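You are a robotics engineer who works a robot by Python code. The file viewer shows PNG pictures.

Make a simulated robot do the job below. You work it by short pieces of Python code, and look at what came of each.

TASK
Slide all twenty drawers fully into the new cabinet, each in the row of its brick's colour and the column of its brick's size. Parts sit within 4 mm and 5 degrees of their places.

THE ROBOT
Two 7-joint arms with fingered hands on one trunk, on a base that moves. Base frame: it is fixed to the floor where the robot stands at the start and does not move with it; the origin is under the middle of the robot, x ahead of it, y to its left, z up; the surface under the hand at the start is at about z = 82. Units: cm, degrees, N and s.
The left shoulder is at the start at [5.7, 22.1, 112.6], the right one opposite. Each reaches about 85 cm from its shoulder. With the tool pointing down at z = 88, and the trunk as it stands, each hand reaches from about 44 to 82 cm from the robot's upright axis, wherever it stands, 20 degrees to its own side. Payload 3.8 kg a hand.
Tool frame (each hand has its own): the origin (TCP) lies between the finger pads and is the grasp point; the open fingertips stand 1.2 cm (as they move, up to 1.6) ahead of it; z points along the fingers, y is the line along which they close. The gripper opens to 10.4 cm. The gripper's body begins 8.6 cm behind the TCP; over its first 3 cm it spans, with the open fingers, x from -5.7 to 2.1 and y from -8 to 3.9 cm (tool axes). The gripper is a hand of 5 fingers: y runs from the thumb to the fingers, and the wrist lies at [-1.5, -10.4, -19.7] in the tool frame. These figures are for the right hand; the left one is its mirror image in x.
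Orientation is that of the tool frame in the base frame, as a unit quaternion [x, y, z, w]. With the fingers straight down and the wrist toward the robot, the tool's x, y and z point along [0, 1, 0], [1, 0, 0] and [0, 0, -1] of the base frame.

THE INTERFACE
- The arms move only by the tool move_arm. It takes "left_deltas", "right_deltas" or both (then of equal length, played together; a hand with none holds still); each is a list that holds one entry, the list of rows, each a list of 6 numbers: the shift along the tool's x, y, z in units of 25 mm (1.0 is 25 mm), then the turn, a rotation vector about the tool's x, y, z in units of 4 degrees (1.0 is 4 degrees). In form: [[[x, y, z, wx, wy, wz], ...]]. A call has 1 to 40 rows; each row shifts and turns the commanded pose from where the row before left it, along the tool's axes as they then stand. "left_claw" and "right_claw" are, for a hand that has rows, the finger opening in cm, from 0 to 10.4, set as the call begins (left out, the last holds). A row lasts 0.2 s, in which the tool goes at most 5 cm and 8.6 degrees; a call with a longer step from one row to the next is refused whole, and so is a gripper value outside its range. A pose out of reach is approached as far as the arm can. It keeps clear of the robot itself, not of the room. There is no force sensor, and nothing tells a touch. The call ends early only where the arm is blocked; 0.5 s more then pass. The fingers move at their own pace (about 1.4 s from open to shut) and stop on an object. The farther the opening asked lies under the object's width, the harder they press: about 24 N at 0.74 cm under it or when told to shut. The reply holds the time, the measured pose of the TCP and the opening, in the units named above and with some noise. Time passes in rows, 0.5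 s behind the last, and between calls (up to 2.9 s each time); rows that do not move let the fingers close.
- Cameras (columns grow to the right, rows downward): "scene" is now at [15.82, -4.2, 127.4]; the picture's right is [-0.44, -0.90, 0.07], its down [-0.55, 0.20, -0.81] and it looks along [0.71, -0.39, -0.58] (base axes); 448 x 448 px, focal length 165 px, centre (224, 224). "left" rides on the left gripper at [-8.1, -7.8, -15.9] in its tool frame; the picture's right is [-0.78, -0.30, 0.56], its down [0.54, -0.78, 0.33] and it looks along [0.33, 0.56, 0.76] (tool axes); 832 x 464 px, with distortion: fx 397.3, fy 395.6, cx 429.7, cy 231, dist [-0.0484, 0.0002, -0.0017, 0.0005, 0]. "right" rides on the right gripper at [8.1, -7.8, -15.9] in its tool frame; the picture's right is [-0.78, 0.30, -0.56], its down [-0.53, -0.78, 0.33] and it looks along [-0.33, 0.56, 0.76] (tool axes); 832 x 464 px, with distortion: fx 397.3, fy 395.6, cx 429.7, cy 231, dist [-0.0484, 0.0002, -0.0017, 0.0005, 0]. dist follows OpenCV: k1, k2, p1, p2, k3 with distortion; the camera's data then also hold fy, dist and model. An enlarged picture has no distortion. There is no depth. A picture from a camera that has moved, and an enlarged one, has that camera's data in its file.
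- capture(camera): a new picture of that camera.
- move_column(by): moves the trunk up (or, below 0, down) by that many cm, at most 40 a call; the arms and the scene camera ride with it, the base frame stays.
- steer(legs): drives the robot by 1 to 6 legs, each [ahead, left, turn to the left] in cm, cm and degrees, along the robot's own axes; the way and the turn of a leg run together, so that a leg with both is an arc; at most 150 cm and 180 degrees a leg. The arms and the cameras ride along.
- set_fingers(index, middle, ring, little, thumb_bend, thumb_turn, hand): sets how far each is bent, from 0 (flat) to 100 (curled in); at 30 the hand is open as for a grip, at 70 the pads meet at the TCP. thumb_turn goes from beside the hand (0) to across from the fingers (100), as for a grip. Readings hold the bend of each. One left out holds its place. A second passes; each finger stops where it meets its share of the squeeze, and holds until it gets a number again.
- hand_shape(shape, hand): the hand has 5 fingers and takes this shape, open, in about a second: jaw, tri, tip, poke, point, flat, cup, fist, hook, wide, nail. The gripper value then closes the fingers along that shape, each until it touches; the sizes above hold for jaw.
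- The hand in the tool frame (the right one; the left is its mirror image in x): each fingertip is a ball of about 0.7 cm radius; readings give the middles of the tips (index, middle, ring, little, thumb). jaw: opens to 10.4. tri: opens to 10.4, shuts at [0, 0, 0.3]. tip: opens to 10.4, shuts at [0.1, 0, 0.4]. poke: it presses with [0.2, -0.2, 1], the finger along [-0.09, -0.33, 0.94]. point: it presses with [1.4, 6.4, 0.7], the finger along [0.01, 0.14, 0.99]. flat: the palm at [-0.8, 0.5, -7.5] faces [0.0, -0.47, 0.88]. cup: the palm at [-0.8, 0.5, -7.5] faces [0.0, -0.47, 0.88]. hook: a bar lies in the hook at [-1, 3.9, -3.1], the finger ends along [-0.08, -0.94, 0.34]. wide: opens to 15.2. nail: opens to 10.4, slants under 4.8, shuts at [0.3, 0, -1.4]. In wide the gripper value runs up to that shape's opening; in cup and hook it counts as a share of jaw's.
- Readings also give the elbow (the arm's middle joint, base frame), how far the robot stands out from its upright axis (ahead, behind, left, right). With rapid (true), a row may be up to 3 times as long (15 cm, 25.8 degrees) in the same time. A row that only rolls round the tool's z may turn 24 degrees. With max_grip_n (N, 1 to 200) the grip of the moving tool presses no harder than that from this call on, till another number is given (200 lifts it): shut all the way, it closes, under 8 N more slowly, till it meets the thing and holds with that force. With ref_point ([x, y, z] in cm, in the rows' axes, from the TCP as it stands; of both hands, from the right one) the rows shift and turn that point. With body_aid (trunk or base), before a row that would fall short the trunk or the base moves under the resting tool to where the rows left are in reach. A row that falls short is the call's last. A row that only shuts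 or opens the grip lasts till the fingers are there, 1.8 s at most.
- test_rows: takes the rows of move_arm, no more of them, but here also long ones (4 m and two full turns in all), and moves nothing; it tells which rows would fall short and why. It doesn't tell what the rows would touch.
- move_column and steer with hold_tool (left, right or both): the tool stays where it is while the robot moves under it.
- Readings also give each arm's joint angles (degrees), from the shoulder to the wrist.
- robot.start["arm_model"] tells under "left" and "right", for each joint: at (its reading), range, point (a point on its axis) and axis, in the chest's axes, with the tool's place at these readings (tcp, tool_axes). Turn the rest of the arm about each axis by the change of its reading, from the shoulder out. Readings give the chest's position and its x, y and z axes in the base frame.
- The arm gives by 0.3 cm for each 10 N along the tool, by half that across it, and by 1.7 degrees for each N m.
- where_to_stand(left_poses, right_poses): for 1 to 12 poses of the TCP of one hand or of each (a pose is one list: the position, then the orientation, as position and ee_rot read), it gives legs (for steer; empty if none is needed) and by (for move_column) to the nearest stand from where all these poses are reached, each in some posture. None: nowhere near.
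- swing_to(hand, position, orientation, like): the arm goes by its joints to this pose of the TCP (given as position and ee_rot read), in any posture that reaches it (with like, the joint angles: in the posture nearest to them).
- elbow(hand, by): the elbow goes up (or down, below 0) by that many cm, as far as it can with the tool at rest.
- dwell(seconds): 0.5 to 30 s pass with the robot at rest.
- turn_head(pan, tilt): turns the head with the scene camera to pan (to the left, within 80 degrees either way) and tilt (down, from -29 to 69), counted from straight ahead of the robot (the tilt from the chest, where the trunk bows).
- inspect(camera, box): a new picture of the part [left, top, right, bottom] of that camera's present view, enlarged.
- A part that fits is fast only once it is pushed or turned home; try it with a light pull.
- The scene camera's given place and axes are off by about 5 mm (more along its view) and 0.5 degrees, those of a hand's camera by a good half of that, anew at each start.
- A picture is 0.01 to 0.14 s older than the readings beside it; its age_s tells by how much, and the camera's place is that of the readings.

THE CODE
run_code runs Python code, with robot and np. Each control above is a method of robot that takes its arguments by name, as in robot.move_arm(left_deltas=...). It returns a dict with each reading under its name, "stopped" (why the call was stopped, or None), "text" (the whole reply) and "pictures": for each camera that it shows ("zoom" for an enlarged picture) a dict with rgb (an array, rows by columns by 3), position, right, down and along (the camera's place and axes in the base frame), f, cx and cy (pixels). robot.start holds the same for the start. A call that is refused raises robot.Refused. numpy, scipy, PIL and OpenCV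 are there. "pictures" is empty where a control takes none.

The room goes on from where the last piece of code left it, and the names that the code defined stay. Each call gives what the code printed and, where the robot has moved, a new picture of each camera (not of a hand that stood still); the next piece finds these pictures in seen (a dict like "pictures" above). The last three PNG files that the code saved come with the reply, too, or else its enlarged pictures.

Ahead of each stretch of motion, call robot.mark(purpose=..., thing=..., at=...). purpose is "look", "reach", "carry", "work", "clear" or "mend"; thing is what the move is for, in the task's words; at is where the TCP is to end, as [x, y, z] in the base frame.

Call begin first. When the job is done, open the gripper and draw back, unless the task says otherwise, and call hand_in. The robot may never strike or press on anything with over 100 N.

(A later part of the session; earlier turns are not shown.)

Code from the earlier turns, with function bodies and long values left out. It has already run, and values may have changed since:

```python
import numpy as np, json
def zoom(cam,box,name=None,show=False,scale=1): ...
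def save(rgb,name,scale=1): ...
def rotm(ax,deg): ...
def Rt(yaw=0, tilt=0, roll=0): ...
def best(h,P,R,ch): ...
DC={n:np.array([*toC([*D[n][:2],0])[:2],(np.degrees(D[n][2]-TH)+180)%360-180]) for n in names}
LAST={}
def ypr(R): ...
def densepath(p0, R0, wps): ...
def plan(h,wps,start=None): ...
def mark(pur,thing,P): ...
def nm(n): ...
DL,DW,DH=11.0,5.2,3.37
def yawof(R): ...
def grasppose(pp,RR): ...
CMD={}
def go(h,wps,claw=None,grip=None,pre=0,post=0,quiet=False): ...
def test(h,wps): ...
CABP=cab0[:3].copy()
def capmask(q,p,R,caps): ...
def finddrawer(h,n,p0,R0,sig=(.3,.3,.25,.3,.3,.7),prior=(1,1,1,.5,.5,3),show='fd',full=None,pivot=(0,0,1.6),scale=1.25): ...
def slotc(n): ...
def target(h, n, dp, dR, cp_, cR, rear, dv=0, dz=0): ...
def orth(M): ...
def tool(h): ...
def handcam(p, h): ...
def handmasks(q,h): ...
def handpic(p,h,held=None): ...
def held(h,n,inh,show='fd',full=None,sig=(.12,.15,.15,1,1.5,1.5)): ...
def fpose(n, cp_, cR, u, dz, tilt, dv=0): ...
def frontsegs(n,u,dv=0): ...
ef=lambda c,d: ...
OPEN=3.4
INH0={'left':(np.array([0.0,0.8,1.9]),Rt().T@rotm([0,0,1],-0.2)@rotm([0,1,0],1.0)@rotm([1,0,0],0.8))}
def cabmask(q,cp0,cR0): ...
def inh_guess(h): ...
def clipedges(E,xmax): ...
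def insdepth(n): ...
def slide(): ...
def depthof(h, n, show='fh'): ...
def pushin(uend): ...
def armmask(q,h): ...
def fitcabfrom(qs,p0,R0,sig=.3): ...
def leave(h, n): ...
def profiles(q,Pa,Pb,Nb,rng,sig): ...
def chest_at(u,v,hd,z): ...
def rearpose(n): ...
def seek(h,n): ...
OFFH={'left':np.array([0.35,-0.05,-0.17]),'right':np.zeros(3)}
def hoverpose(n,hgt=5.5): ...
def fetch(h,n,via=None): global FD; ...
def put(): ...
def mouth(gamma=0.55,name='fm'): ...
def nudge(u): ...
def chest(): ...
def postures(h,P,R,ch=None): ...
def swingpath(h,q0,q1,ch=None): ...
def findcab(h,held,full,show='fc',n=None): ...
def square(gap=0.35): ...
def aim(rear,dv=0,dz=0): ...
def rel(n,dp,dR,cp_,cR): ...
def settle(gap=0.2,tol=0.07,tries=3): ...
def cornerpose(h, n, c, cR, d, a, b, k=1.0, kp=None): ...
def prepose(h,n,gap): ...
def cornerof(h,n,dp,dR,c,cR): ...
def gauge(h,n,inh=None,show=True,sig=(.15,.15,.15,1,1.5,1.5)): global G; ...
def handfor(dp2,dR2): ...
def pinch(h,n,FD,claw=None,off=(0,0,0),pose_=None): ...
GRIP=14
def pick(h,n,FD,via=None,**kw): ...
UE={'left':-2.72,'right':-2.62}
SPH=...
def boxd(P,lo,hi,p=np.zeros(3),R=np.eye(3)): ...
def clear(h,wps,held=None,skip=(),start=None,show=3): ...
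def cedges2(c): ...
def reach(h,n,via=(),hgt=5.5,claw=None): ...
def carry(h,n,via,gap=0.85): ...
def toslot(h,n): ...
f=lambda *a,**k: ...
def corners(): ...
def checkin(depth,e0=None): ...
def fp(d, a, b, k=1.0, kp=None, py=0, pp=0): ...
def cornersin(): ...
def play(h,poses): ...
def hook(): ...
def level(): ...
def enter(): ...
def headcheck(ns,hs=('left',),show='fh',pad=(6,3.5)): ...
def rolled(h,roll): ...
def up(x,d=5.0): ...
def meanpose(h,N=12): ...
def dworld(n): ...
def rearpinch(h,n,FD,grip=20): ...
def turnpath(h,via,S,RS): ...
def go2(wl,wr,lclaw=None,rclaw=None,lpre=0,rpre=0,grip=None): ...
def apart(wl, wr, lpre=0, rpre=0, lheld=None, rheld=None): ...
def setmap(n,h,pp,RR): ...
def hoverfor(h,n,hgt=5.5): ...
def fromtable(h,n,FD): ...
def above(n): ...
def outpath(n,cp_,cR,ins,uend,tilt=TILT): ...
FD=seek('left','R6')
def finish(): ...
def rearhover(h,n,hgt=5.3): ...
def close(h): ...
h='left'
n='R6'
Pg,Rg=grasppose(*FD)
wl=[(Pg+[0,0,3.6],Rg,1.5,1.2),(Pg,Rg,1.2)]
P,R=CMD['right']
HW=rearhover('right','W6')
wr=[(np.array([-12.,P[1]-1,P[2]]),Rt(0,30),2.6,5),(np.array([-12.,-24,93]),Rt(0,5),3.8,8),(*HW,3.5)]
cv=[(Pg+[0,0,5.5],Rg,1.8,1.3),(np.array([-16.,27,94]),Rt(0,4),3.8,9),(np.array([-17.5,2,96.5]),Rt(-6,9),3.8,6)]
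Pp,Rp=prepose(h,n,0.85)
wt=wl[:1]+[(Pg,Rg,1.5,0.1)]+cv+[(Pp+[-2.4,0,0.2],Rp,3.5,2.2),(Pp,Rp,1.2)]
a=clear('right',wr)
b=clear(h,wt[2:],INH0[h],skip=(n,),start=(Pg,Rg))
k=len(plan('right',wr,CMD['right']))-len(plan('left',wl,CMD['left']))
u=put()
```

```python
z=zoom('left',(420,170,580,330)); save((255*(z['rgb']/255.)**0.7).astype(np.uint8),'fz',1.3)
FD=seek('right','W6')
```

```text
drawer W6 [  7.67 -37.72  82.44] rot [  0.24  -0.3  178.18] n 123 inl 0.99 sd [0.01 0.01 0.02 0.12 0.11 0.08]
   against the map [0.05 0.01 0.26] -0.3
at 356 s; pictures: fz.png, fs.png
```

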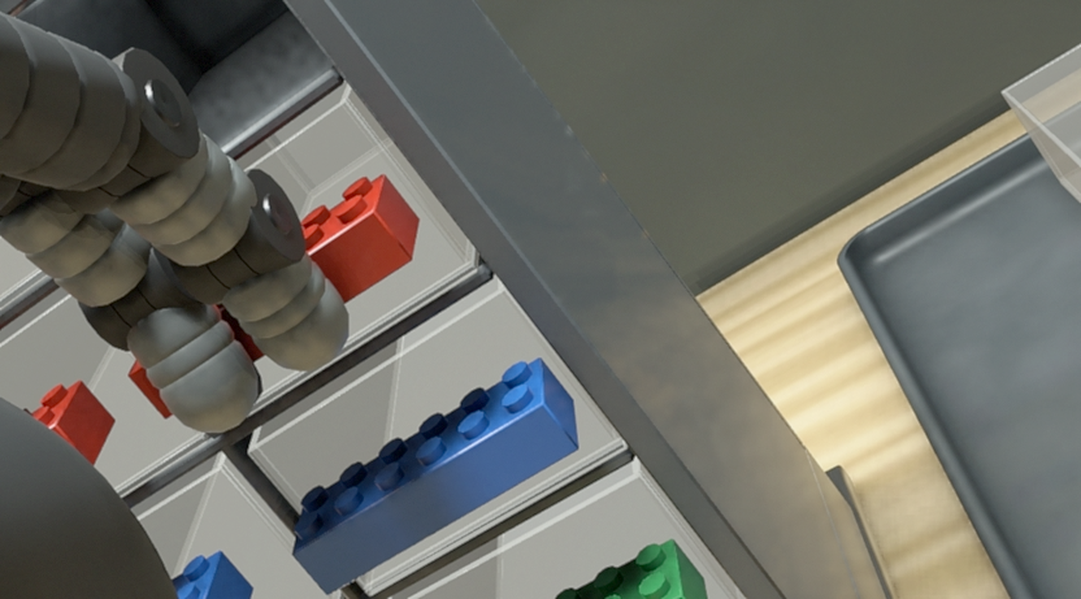

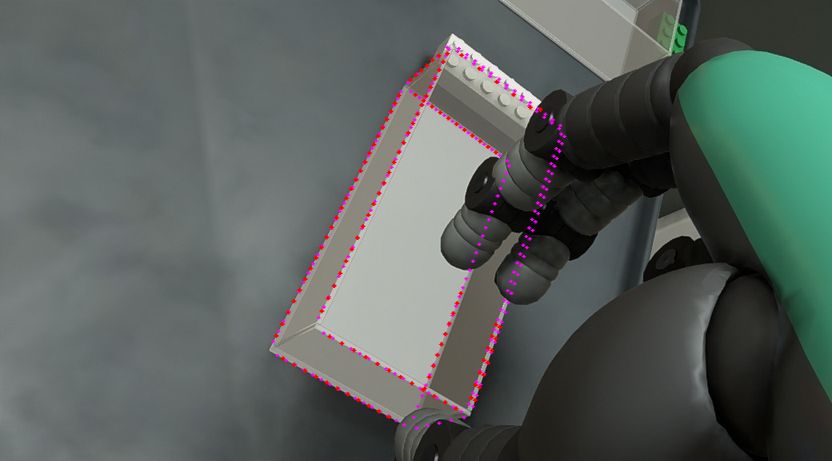

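```python
def rearcome(h,n,FD,other_w,pose_=None,grip=20):
    # the hand comes down on the rear wall while the other hand moves along other_w
    P,R=pose_ or (FD[0]+FD[1]@[DL-0.07,0,2.15],Rt(yawof(FD[1])+180)); w=[(P+[0,0,3.6],R,1.5,1.2),(P,R,1.2)]; o='left' if h=='right' else 'right'
    mark('reach',nm(n)+(' (rear wall)' if pose_ is None else ' (side wall)')+'; the other hand makes room',P)
    if other_w:
        k=max(0,len(plan(o,other_w,CMD[o]))-len(plan(h,w,CMD[h])))
        ok=go2(other_w,w,rpre=k) if h=='right' else go2(w,other_w,lpre=k)
    else: ok=go(h,w)
    if not ok: return None
    go(h,[],claw=0,grip=grip,pre=1,quiet=True); T=LAST[h+'_fingertips']; print('pinch width',LAST[h+'_width'],T[0],T[1],T[4])
    return R.T@(FD[0]-P),R.T@rotm([0,0,1],yawof(FD[1]))
def setdown(h,n,inh,via,uv,RS):
    S=np.array([uv[0],uv[1],CMD[h][0][2]-0.2]); w=turnpath(h,via,S,RS)
    if clear(h,w,inh,skip=(n,))<0.6 or not test(h,w): return None
    mark('carry',nm(n)+': turn it on the table so that its front can be gripped',S)
    if not go(h,w): return None
    p,R=tool(h); r=finddrawer(h,n,p+R@inh[0]-[0,0,0.05],R@inh[1],sig=(.2,.2,.2,1,1.5,3),prior=(1,1,1,2,2,4),pivot=tuple(inh[1].T@(-inh[0]))); setmap(n,h,r[0],r[1]); print(LAST[h+'_fingertips'],DC[n]); return r
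h='right'; n='W6'; P,R=CMD['left']
wl=[(np.array([-12.,P[1]+0.5,P[2]]),Rt(-3,32),2.6,5),(np.array([-15.,15,91.5]),Rt(-75),3.4)]
if clear('left',wl)>0.4:
    inh=rearcome(h,n,FD,wl)
    if inh:
        headcheck(['R6','R4'],hs=('left',))
        r=setdown(h,n,inh,[(np.array([-15.,-26,90.2]),Rt(30),3.4,8)],(-15,-9),Rt(90))
```

```text
nearest: [(np.float64(0.6), 'brick R6', 'mtip', np.float64(0.0)), (np.float64(1.6), 'cabinet', 'mdip', np.float64(0.0)), (np.float64(2.2), 'brick Y4', 'mdip', np.float64(0.0))]
left 15 rows at [-15.14  14.86  91.19] err [-0.14 -0.14 -0.31] [ 0.43 -0.22 -0.12] q [93.6, 60.7, -97.8, 107.2, 107.2, -49.3, -37.6]
right 15 rows at [ -3.21 -37.34  84.43] err [ 0.03  0.04 -0.19] [-0.12  0.23  0.21] q [52.0, 62.8, -53.5, 86.9, 56.0, -50.8, 26.3]
pinch width 0.17 [0.98, 0.55, 0.34] [-1.35, 0.59, 0.33] [0.04, -0.94, 0.22]
cabinet (head) [-0.46  0.11 84.78] [ 0.03 -0.23  0.1 ] inl 0.98 381
  R6 front at u=0.04 (edge 29.1) 
  R4 front at u=0.04 (edge 30.8) 
  nearest: [(np.float64(3.8), 'drawer W2', 'drawer', np.float64(0.0)), (np.float64(4.5), 'brick G6', 'drawer', np.float64(0.64)), (np.float64(5.4), 'brick B6', 'drawer', np.float64(0.64))]
right 21 rows at [-15.09  -9.07  84.34] ypr [89.99  0.09  0.13] err [-0.09 -0.07 -0.08] [ 0.09  0.13 -0.01] w 0.07 q [56.3, 44.2, -60.2, 95.0, 91.4, -67.6, -52.6]
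drawer W6 [-16.13   1.37  82.23] rot [ -0.44  -0.54 -81.76] n 105 inl 0.91 sd [0.02 0.03 0.05 0.16 0.14 0.11]
[[0.73, 0.31, 0.34], [-1.21, 0.47, 0.4], [-2.51, -0.57, -6.51], [-3.72, -0.66, -7.06], [-0.5, -1.0, 0.18]] (np.float64(-16.260290384716313), np.float64(1.3081181616047477), np.float64(-81.76478569973762))
at 367 s; pictures: scene, right, left, fh.png, fd.png
```

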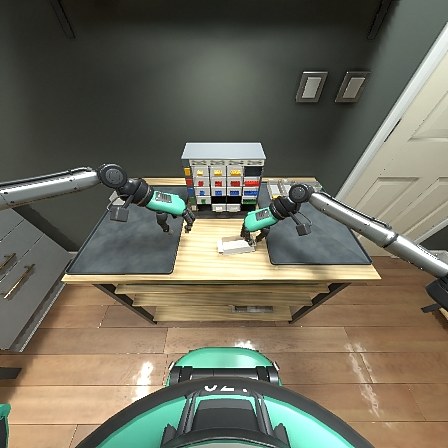

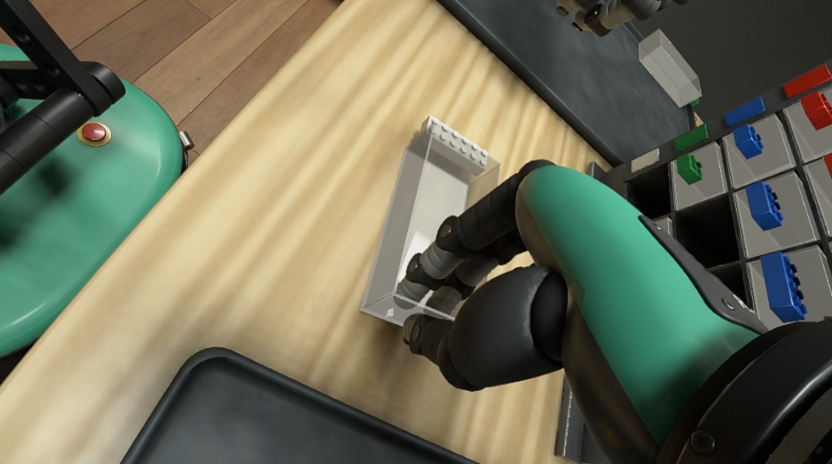

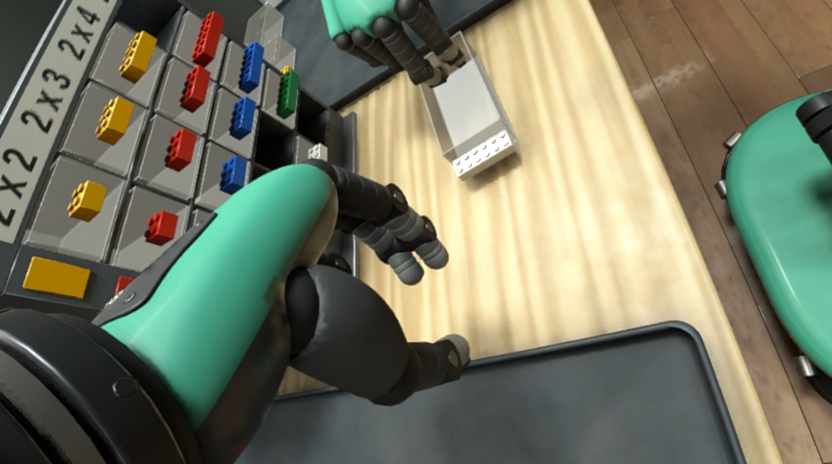

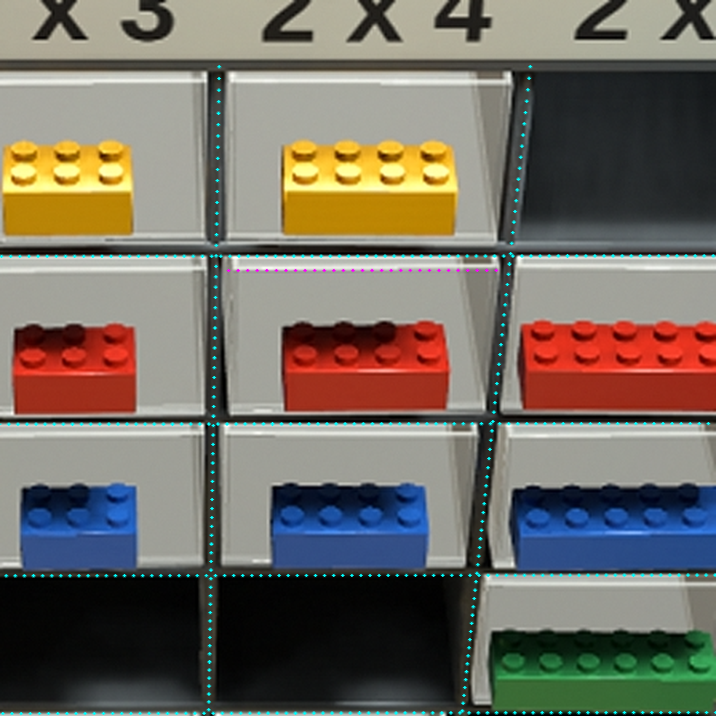

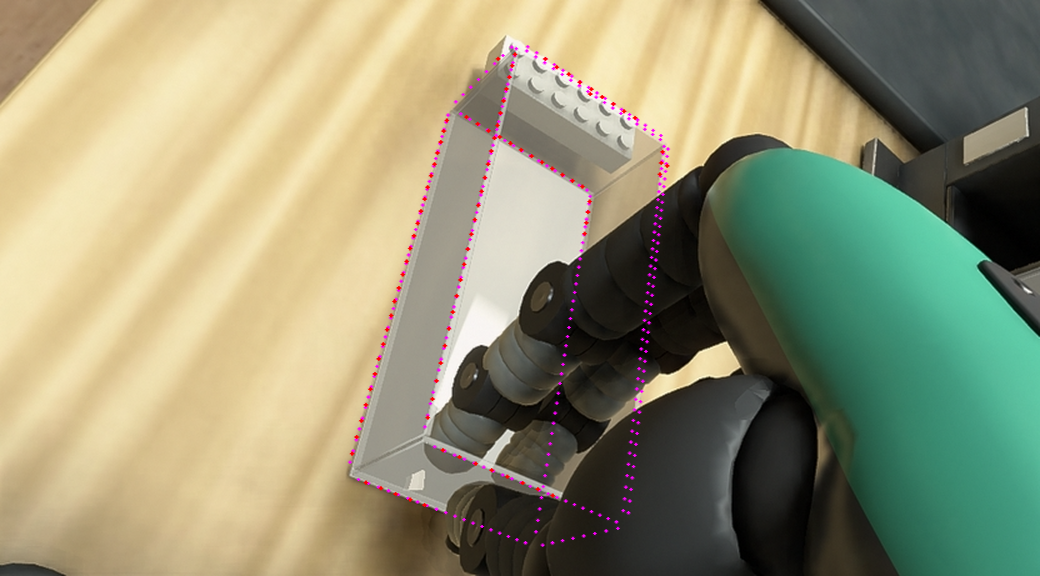

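```python
def handover(h,n,wgo,pre=3,opre=9,skip=(),below=5.5):
    # h lets go and leaves by wgo; the other hand comes over the drawer's front
    o='left' if h=='right' else 'right'; s=1 if o=='left' else -1; P,R=CMD[h]; Hn=hoverfor(o,n)
    wh=[(P+[0,0,5.2],R,1.6,1.3)]+wgo; wo=[(Hn[0]+[0,3*s,0.8],Hn[1],2.5,2),(*Hn,2.0)]
    a=clear(h,wh+[(wh[-1][0]-[0,0,below],wh[-1][1],1.5)],skip=(n,)+tuple(skip)); b=clear(o,wo+[(Hn[0]-[0,0,5.5],Hn[1],1.5)],skip=(n,))
    args=(wh,wo,pre,opre) if h=='left' else (wo,wh,opre,pre)
    if min(a,b)<0.8 or apart(*args)<2: return None
    mark('reach',nm(n)+' (by its front); the other hand lets go and moves on',Hn[0]-[0,0,5.5])
    if not go2(args[0],args[1],lpre=args[2],rpre=args[3],**{h[0]+'claw':OPEN}): return None
    p0,R0=dworld(n); r=finddrawer(o,n,p0+OFFH[o],R0,sig=(.45,.45,.22,.3,.3,2),show='fs',scale=1.0); print('   against the map',r[0]-p0)
    return r[:2] if r[2]['inl']>0.85 and r[2]['n']>90 else None
HY=hoverfor('right','Y6'); RY=Rt(0,0,8)
FD=handover('right','W6',[(np.array([-11.,-23,91]),Rt(35,0,3),3.8,7),(np.array([0,-24,90.5]),Rt(3,0,7),3.4,5),(HY[0],RY,2.5)],opre=8,skip=('Y6',))
```

```text
nearest: [(np.float64(1.1), 'drawer W2', 'ring', np.float64(0.99)), (np.float64(3.2), 'cabinet', 'cam', np.float64(0.89)), (np.float64(5.0), 'brick R6', 'cam', np.float64(0.99))]
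  nearest: [(np.float64(7.4), 'brick R2', 'k2', np.float64(0.18)), (np.float64(7.7), 'brick Y2', 'k2', np.float64(0.15)), (np.float64(8.0), 'brick B2', 'lit', np.float64(0.22))]
  hands apart 12.6
left 23 rows at [-16.22   2.03  88.89] err [-0.2  -0.   -0.28] [ 0.36 -0.02 -0.03] q [93.3, 40.3, -101.4, 102.3, 101.0, -43.5, -27.2]
right 23 rows at [  9.5  -23.07  89.67] err [-0.05  0.   -0.06] [-0.11  0.11  0.25] q [71.3, 30.6, -55.3, 54.7, 56.3, -56.4, 19.8]
drawer W6 [-15.44   1.16  82.  ] rot [ -0.72  -0.47 -83.35] n 141 inl 0.96 sd [0.02 0.02 0.04 0.13 0.15 0.1 ]
   against the map [ 0.82 -0.14  0.08]
at 373 s; pictures: scene, right, left, fs.png
```

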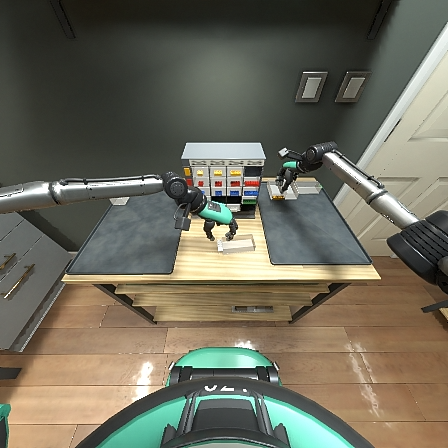

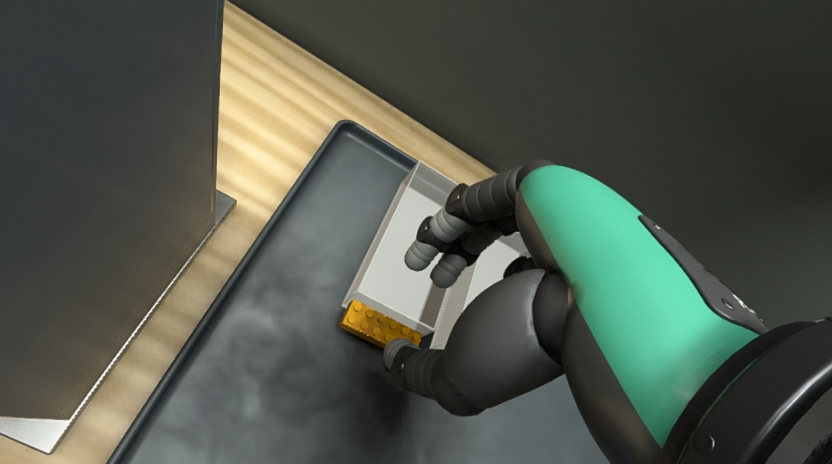

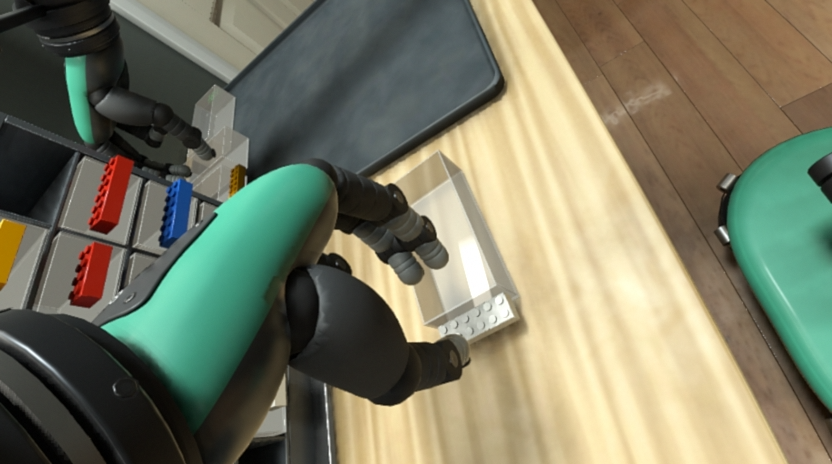

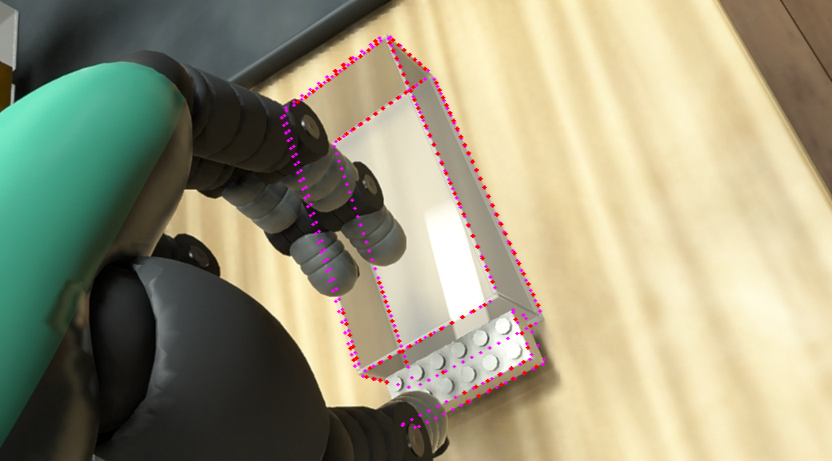

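```python
h='left'; n='W6'
def lowest(h,w,start):
    s=np.array([-1 if h=='left' else 1,1,1.]); C=np.array([v[0] for v in SPH.values()])*s; r=np.array([v[1] for v in SPH.values()]); d=densepath(*start,w)
    Z=np.array([(C@x[1].as_matrix().T+x[0])[:,2]-r for x in d]); i,j=np.unravel_index(Z.argmin(),Z.shape); print('  lowest',round(Z[i,j],2),list(SPH)[j],round(i/len(d),2),'end',round(Z[-1].min(),2)); return Z.min()
w=outpath(n,CABP,np.eye(3),3.8,UE[h]); lowest(h,w[1:],w[0][:2])
if fromtable(h,n,FD): mouth()
```

```text
lowest 82.32 ttip 0.58 end 82.42
  nearest: [(np.float64(0.4), 'cabinet', 'drawer', np.float64(0.99)), (np.float64(1.3), 'brick G6', 'drawer', np.float64(0.96)), (np.float64(1.7), 'brick W4', 'drawer', np.float64(0.96))]
pinch: err [-0.12 -0.02 -0.25] width 1.41 [-0.83, 1.35, 0.36] [0.9, 1.28, 0.37] [-0.05, -1.73, 0.26]
  nearest: [(np.float64(0.4), 'cabinet', 'drawer', np.float64(0.99)), (np.float64(1.3), 'brick G6', 'drawer', np.float64(0.96)), (np.float64(1.7), 'brick W4', 'drawer', np.float64(0.96))]
left 13 rows at [-13.24  -6.77  84.58] ypr [-9.22 12.51 -0.61] err [-0.14 -0.05 -0.43] [ 0.41 -0.13 -0.09] w 1.31 q [75.9, 18.8, -97.3, 104.3, 17.4, -76.2, 89.8]
drawer W6 [-11.78  -6.9   83.18] rot [ -3.47 -11.39  -7.69] n 132 inl 0.91 sd [0.05 0.01 0.05 0.15 0.17 0.1 ]
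  in tool [0.05 0.89 2.06] [ 0.92 -1.35 -1.64] inl 0.9 262
cabinet [ 0.17  0.1  85.1 ] rot [-0.37 -0.17  0.36] n 70 inl 0.9 sd [0.06 0.02 0.02 0.13 0.23 0.17]
leading corner (depth, from wall, over floor) [-0.96 -0.02 -0.15] rot [ -3.13 -11.08  -8.02]
at 378 s; pictures: scene, left, fd.png, fc.png, fm.png
```

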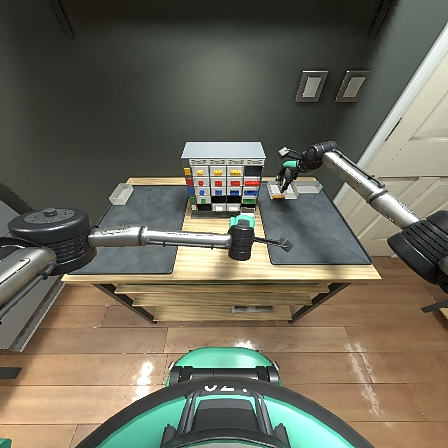

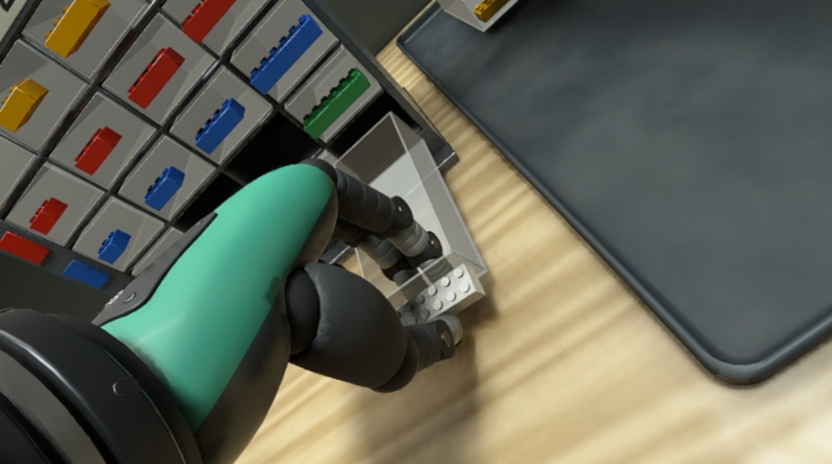

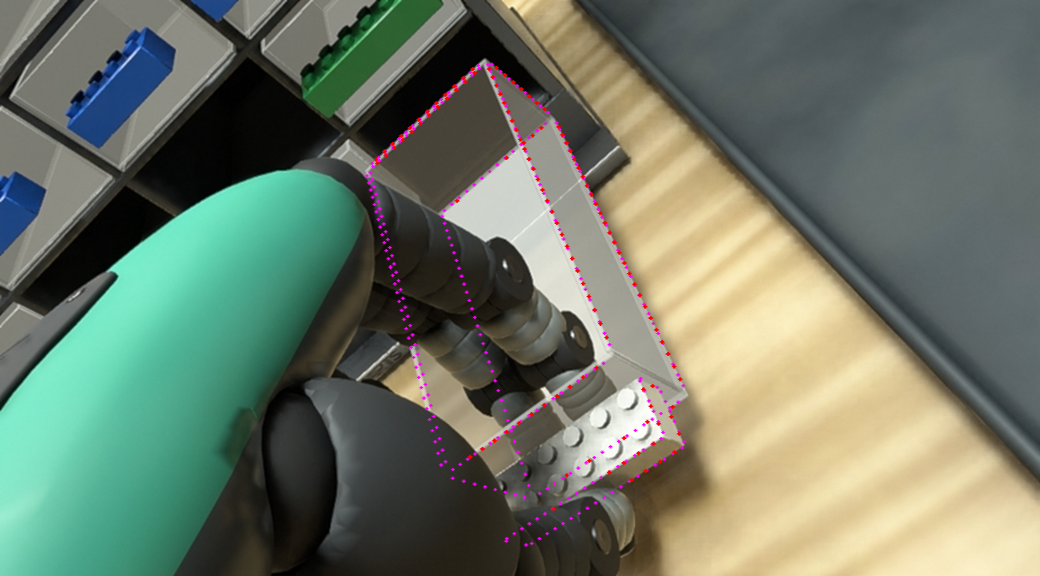

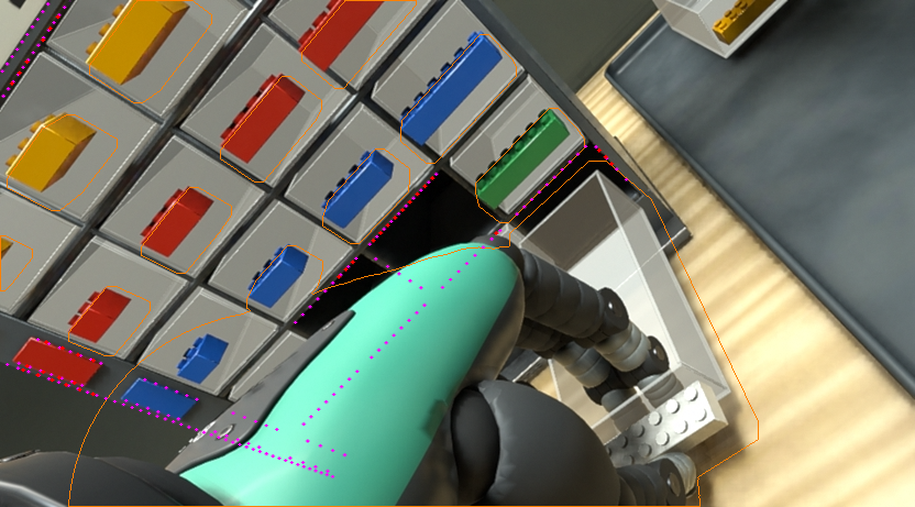

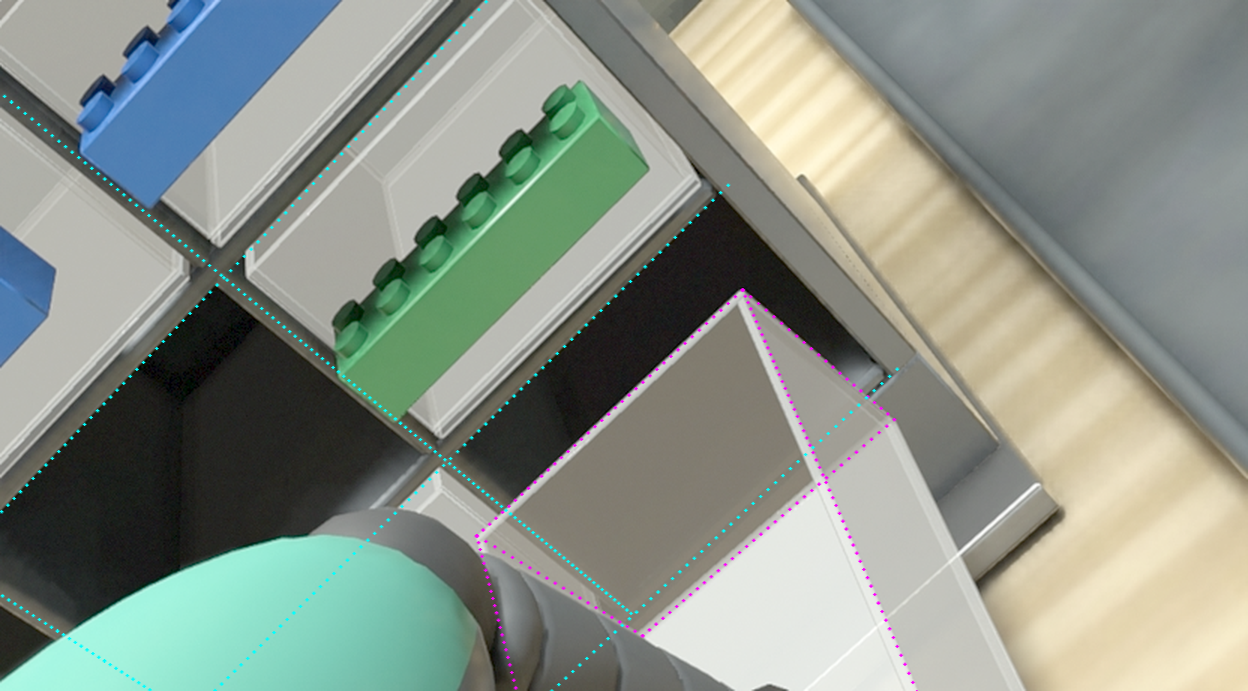

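```python
u=put(); print(u)
```

```text
drawer W6 [-10.16  -8.42  83.54] rot [  0.48 -11.41   0.83] n 131 inl 0.9 sd [0.04 0.02 0.05 0.14 0.17 0.1 ]
  in tool [0.1  0.82 2.01] [ 0.69 -0.64 -1.12] inl 0.92 259
cabinet [ 0.11  0.06 85.11] rot [-0.21 -0.31  0.36] n 48 inl 0.77 sd [0.06 0.11 0.02 0.18 0.24 0.24]
leading corner (depth, from wall, over floor) [ 0.44 -0.1   0.32] rot [  0.7  -11.09   0.48]
  corners {(2.6, 0): [0.44, 2.8, -1.37], (2.6, 3.37): [-0.21, 2.76, 1.94], (-2.6, 0): [0.49, -2.4, -1.43], (-2.6, 3.37): [-0.16, -2.44, 1.88]}
cabinet [-0.08 -0.15 85.2 ] rot [-0.1  -0.2   0.25] n 59 inl 0.92 sd [0.06 0.12 0.01 0.1  0.23 0.23]
entered: reading err [-0.25  0.01 -0.45] (before None ) inl 0.92
against slot: rear [ 1.2   0.27 -0.25] front [-9.8   0.23 -0.21] rot [-0.16  0.2   0.19]
NOT ENTERED CLEANLY
None
at 383 s; pictures: scene, left, fe.png
```

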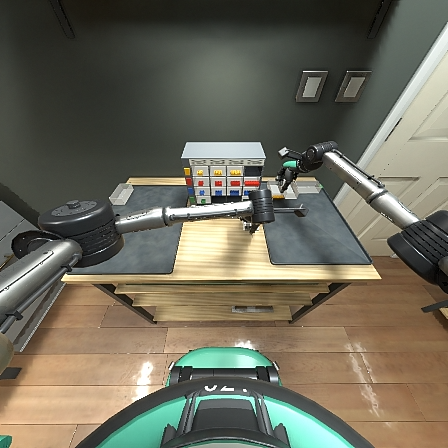

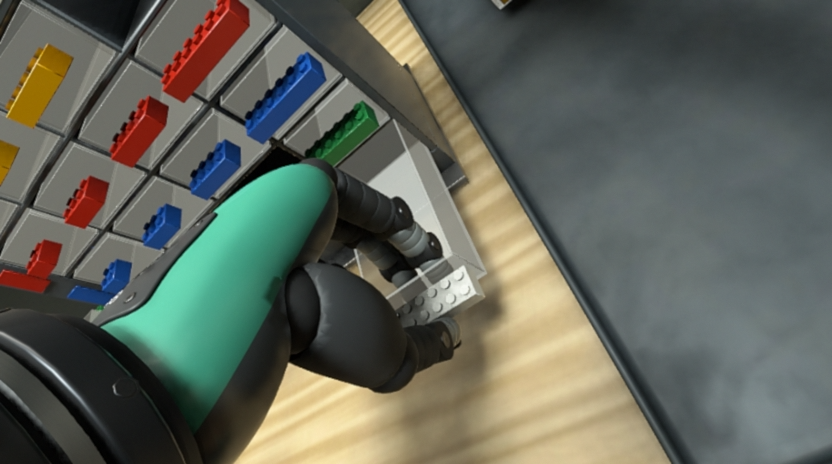

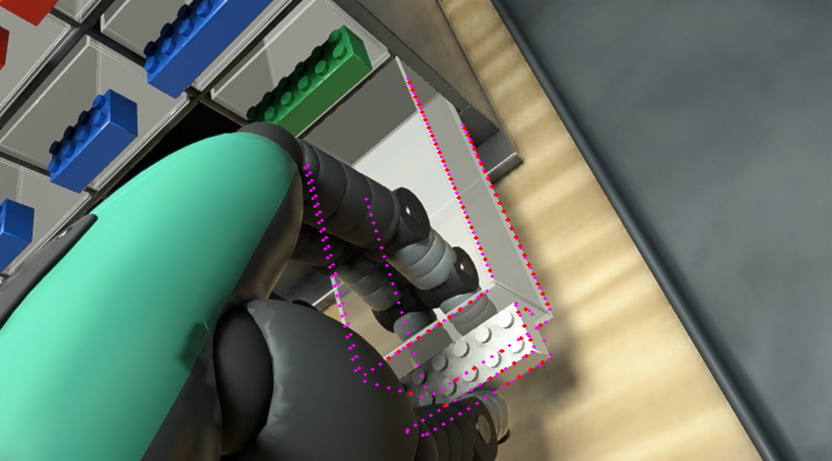

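```python
z=zoom('left',(340,95,480,215)); save((255*(z['rgb']/255.)**0.6).astype(np.uint8),'fz',1.3); print(G['c'],G['c2'],LAST['left_width'],insdepth('W6'))
```

```text
[ 0.11  0.06 85.11] [-0.08 -0.15 85.2 ] 1.37 3.924034636896859
at 383 s; pictures: fz.png
```

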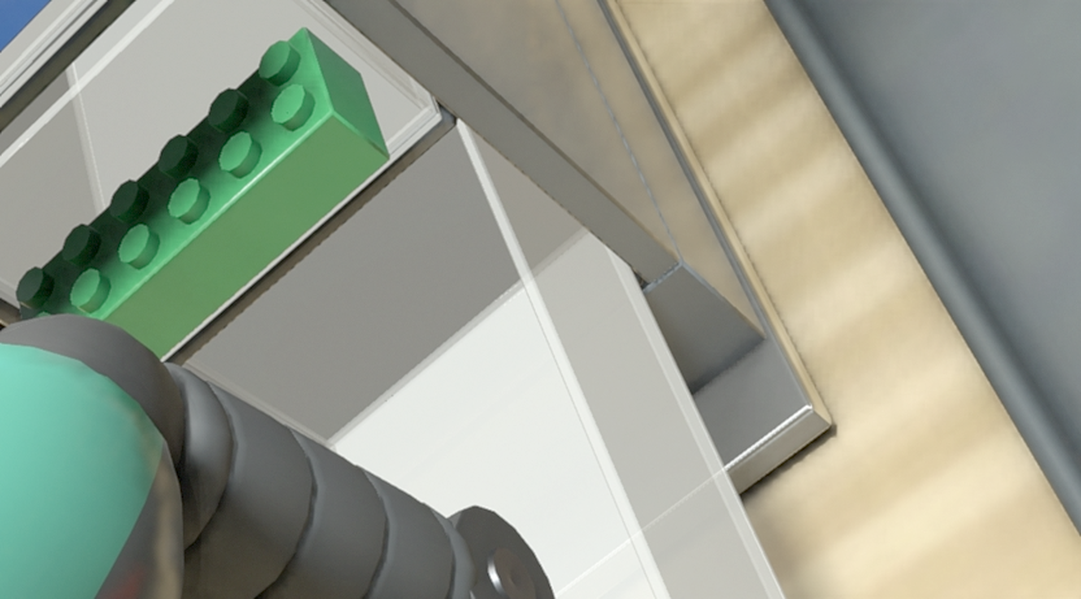

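```python
G['c2']=np.array([0.08,0.06,85.1]); G['cR2']=G['cR']
if slide(): u=finish(); print(u)
z=zoom('left',(400,170,560,330)); save((255*(z['rgb']/255.)**0.7).astype(np.uint8),'fz',1.3)
```

```text
left 4 rows at [-7.93 -8.57 87.01] ypr [-0.88  0.93  0.75] err [-0.15  0.04 -0.42] [ 0.32  0.07 -0.12] w 1.37 q [77.7, 7.5, -86.9, 83.0, 34.4, -79.8, 78.4]
left 18 rows at [-4.56 -8.62 85.07] ypr [ 0.42 46.38  0.01] err [-0.22 -0.12 -0.4 ] [ 0.22 -0.07  0.07] w 3.3 q [73.6, 3.7, -110.8, 80.9, -16.1, -84.2, 113.5]
cabinet (head) [-0.48  0.11 84.79] [ 0.03 -0.19  0.13] inl 0.98 398
  W6 front at u=0.02 (edge 25.6) 
0.02
at 389 s; pictures: scene, left, fh.png, fz.png
```

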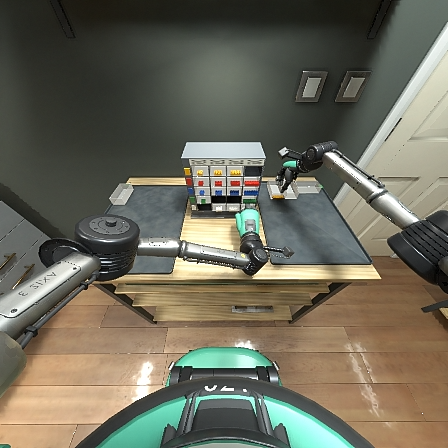

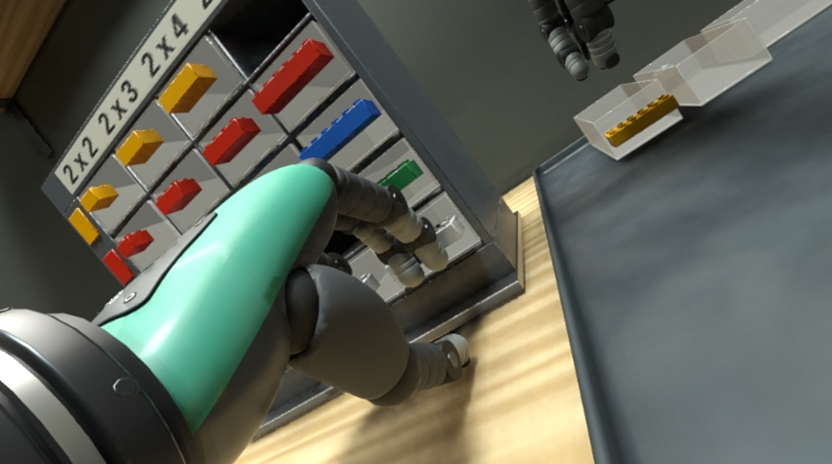

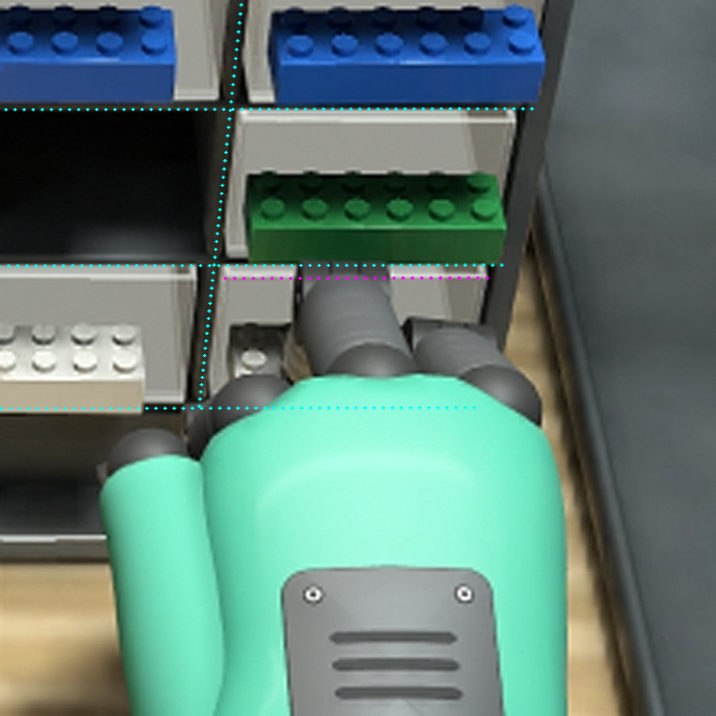

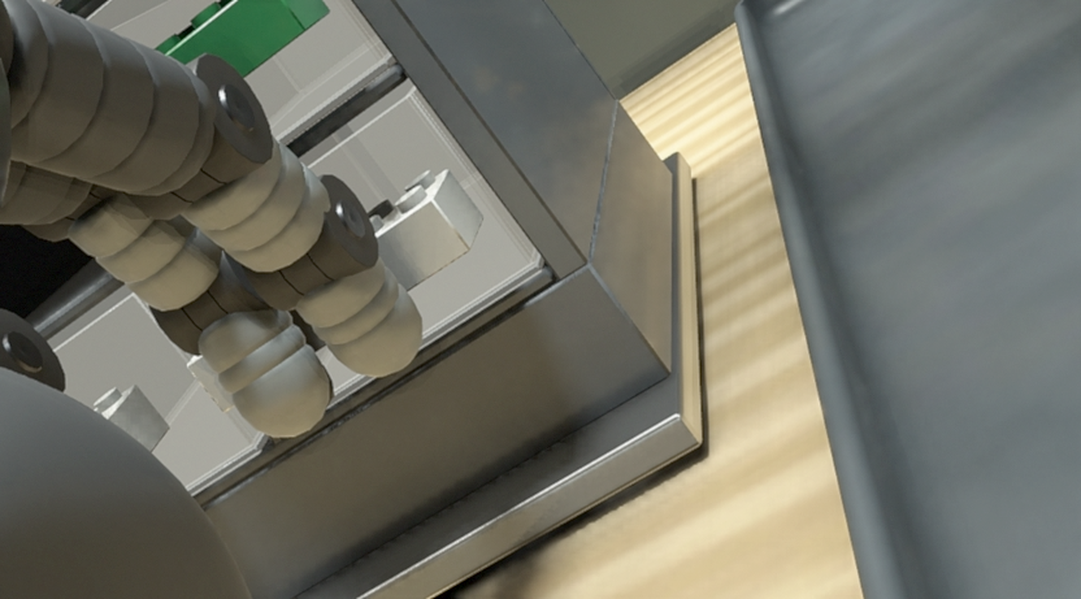

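```python
h='right'; n='Y6'; FD=seek(h,n); INH0['right']=rolled('right',8)
Pg,_=grasppose(*FD); Rg=Rt(yawof(FD[1]),0,8)
wr=[(Pg+[0,0,3.6],Rg,1.5,1.2),(Pg,Rg,1.2)]
P,R=CMD['left']; HG=rearhover('left','G4'); RG=Rt(0,6)
wl=[(P+[-3.0,0,0.2],R,1.8,1.5),(np.array([-13.,0,90]),Rt(0,24),3.6,6),(np.array([-12.,26,91]),Rt(0,8),4.2,10),(HG[0],RG,3.8)]
a=clear('left',wl+[(HG[0]-[0,0,5.3],RG,1.5)],skip=('G4',)); lowest('left',wl,CMD['left'])
cv=[(Pg+[0,0,5.5],Rg,1.8,1.3),(np.array([-15.5,-21.5,96]),Rt(2,5,8),3.6,5)]
Pp,Rp=prepose(h,n,0.85); print(Pp,ypr(Rp))
b=clear(h,cv+[(Pp+[-2.4,0,0.2],Rp,3.5,2.2),(Pp,Rp,1.2)],INH0[h],skip=(n,),start=(Pg,Rg))
print(test('left',wl+[(HG[0]-[0,0,5.3],RG,1.5)]))
for k,x in (('pre',(Pp,Rp)),('push0',fpose(n,CABP,np.eye(3),-9.2,3.3,35)),('push1',fpose(n,CABP,np.eye(3),-9.3,0,41))): print(k,best(h,*x,chest())[:2])
```

```text
drawer Y6 [ 10.38 -23.14  82.3 ] rot [ 0.27 -0.18 -0.53] n 140 inl 0.99 sd [0.02 0.01 0.04 0.14 0.14 0.07]
   against the map [0.17 0.01 0.12] -0.4
  nearest: [(np.float64(0.4), 'brick G6', 'mdip', np.float64(0.0)), (np.float64(0.4), 'brick W6', 'itip', np.float64(0.0)), (np.float64(1.7), 'cabinet', 'mdip', np.float64(0.0))]
  lowest 82.68 ttip 0.0 end 88.11
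[-13.23 -10.3  100.67] [ 9.41 13.54  7.87]
  nearest: [(np.float64(0.7), 'cabinet', 'drawer', np.float64(0.99)), (np.float64(1.1), 'drawer W2', 'drawer', np.float64(0.0)), (np.float64(1.7), 'brick Y4', 'drawer', np.float64(0.99))]
True
pre (np.float64(12.792063094412583), array([ 22.97,  -4.13,  -7.2 , 131.21,   6.37, -97.78,   3.22]))
push0 (np.float64(7.524225925621636), array([ 12.32,  -8.48, -21.62, 136.48, -23.87, -73.94,   8.52]))
push1 (np.float64(8.202950718690659), array([  1.3 ,  -6.38, -21.83, 135.8 , -26.96, -56.53,  12.15]))
at 389 s; pictures: scene, fs.png
```

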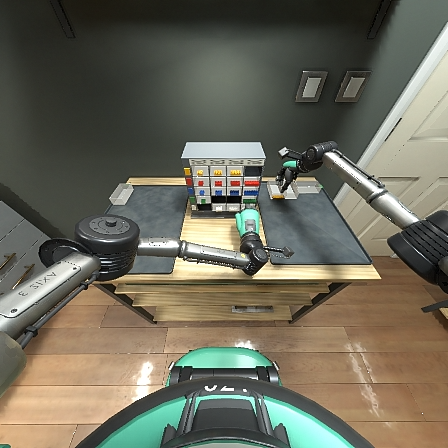

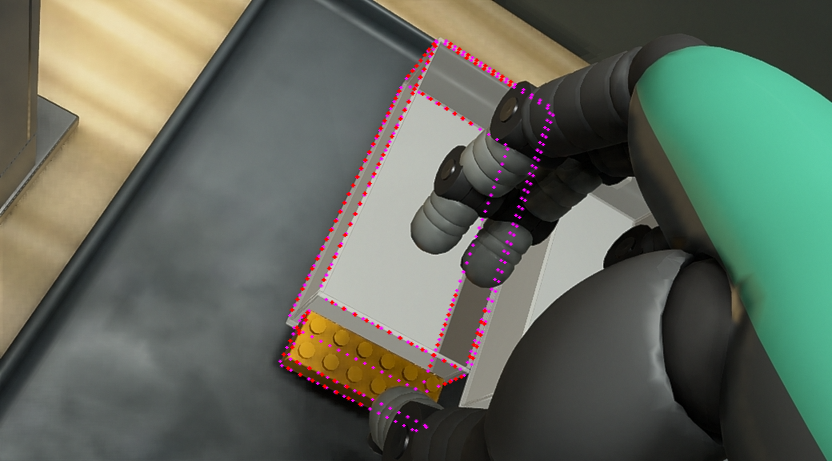

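```python
wl[-1]=(HG[0],HG[1],3.8)
if test('left',wl+[(HG[0]-[0,0,5.3],HG[1],1.5)]):
    mark('reach',nm(n)+' (right hand); the left hand goes to the '+nm('G4'),Pg)
    k=len(plan('left',wl,CMD['left']))-len(plan('right',wr,CMD['right']))
    if go2(wl,wr,rpre=max(0,k)) and close(h) and carry(h,n,cv):
        gauge(h,n,inh_guess(h),sig=(.2,.2,.25,1.5,2,2.2)); mouth()
        G['cmd']=CMD[h]; ins=insdepth(n); wt=[(*fp(0.46,0.1,0.2,1,1),1,0.1),(*fp(0.46,0.1,0.2,0,1),1,0.1),(*fp(1,0.1,0.09,0,0),1,0.1),(*fp(ins,0.1,0.09,0,0),1.5,0.05)]+outpath(n,G['c'],G['cR'],ins,UE[h]); print('whole way',test(h,wt))
```

```text
left 21 rows at [ 6.77 46.98 89.44] err [-0.19  0.04 -0.07] [ 0.15 -0.38  0.19] q [88.1, 47.0, -92.7, 41.4, 97.3, -43.0, -7.5]
right 21 rows at [  9.68 -23.05  84.22] err [0.09 0.09 0.01] [-0.18  0.04  0.35] q [67.7, 27.6, -55.4, 48.8, 55.2, -50.1, 17.9]
pinch width 1.59 [0.93, 1.34, 0.42] [-0.83, 1.27, 0.37] [0.02, -1.81, 0.28]
  nearest: [(np.float64(0.7), 'cabinet', 'drawer', np.float64(0.99)), (np.float64(1.1), 'drawer W2', 'drawer', np.float64(0.0)), (np.float64(1.7), 'brick Y4', 'drawer', np.float64(0.99))]
right 16 rows at [-13.28 -10.31 100.65] ypr [ 9.81 13.57  7.78] err [-0.05 -0.01 -0.02] [-0.08 -0.04  0.38] w 1.46 q [59.1, 57.6, -52.3, 131.8, 41.0, -71.0, 59.0]
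drawer Y6 [-12.14 -10.2   98.89] rot [  1.93 -12.27   8.45] n 130 inl 0.92 sd [0.04 0.01 0.05 0.15 0.18 0.09]
  in tool [-0.32  0.57  1.86] [ 1.37 -7.13  1.17] inl 0.92 257
cabinet [-0.17  0.04 85.01] rot [ 0.32 -0.08 -0.29] n 409 inl 0.95 sd [0.02 0.01 0.01 0.04 0.03 0.08]
leading corner (depth, from wall, over floor) [-0.95  0.07  0.43] rot [  1.57 -11.89   8.72]
whole way True
at 399 s; pictures: scene, right, left, fd.png, fc.png, fm.png
```

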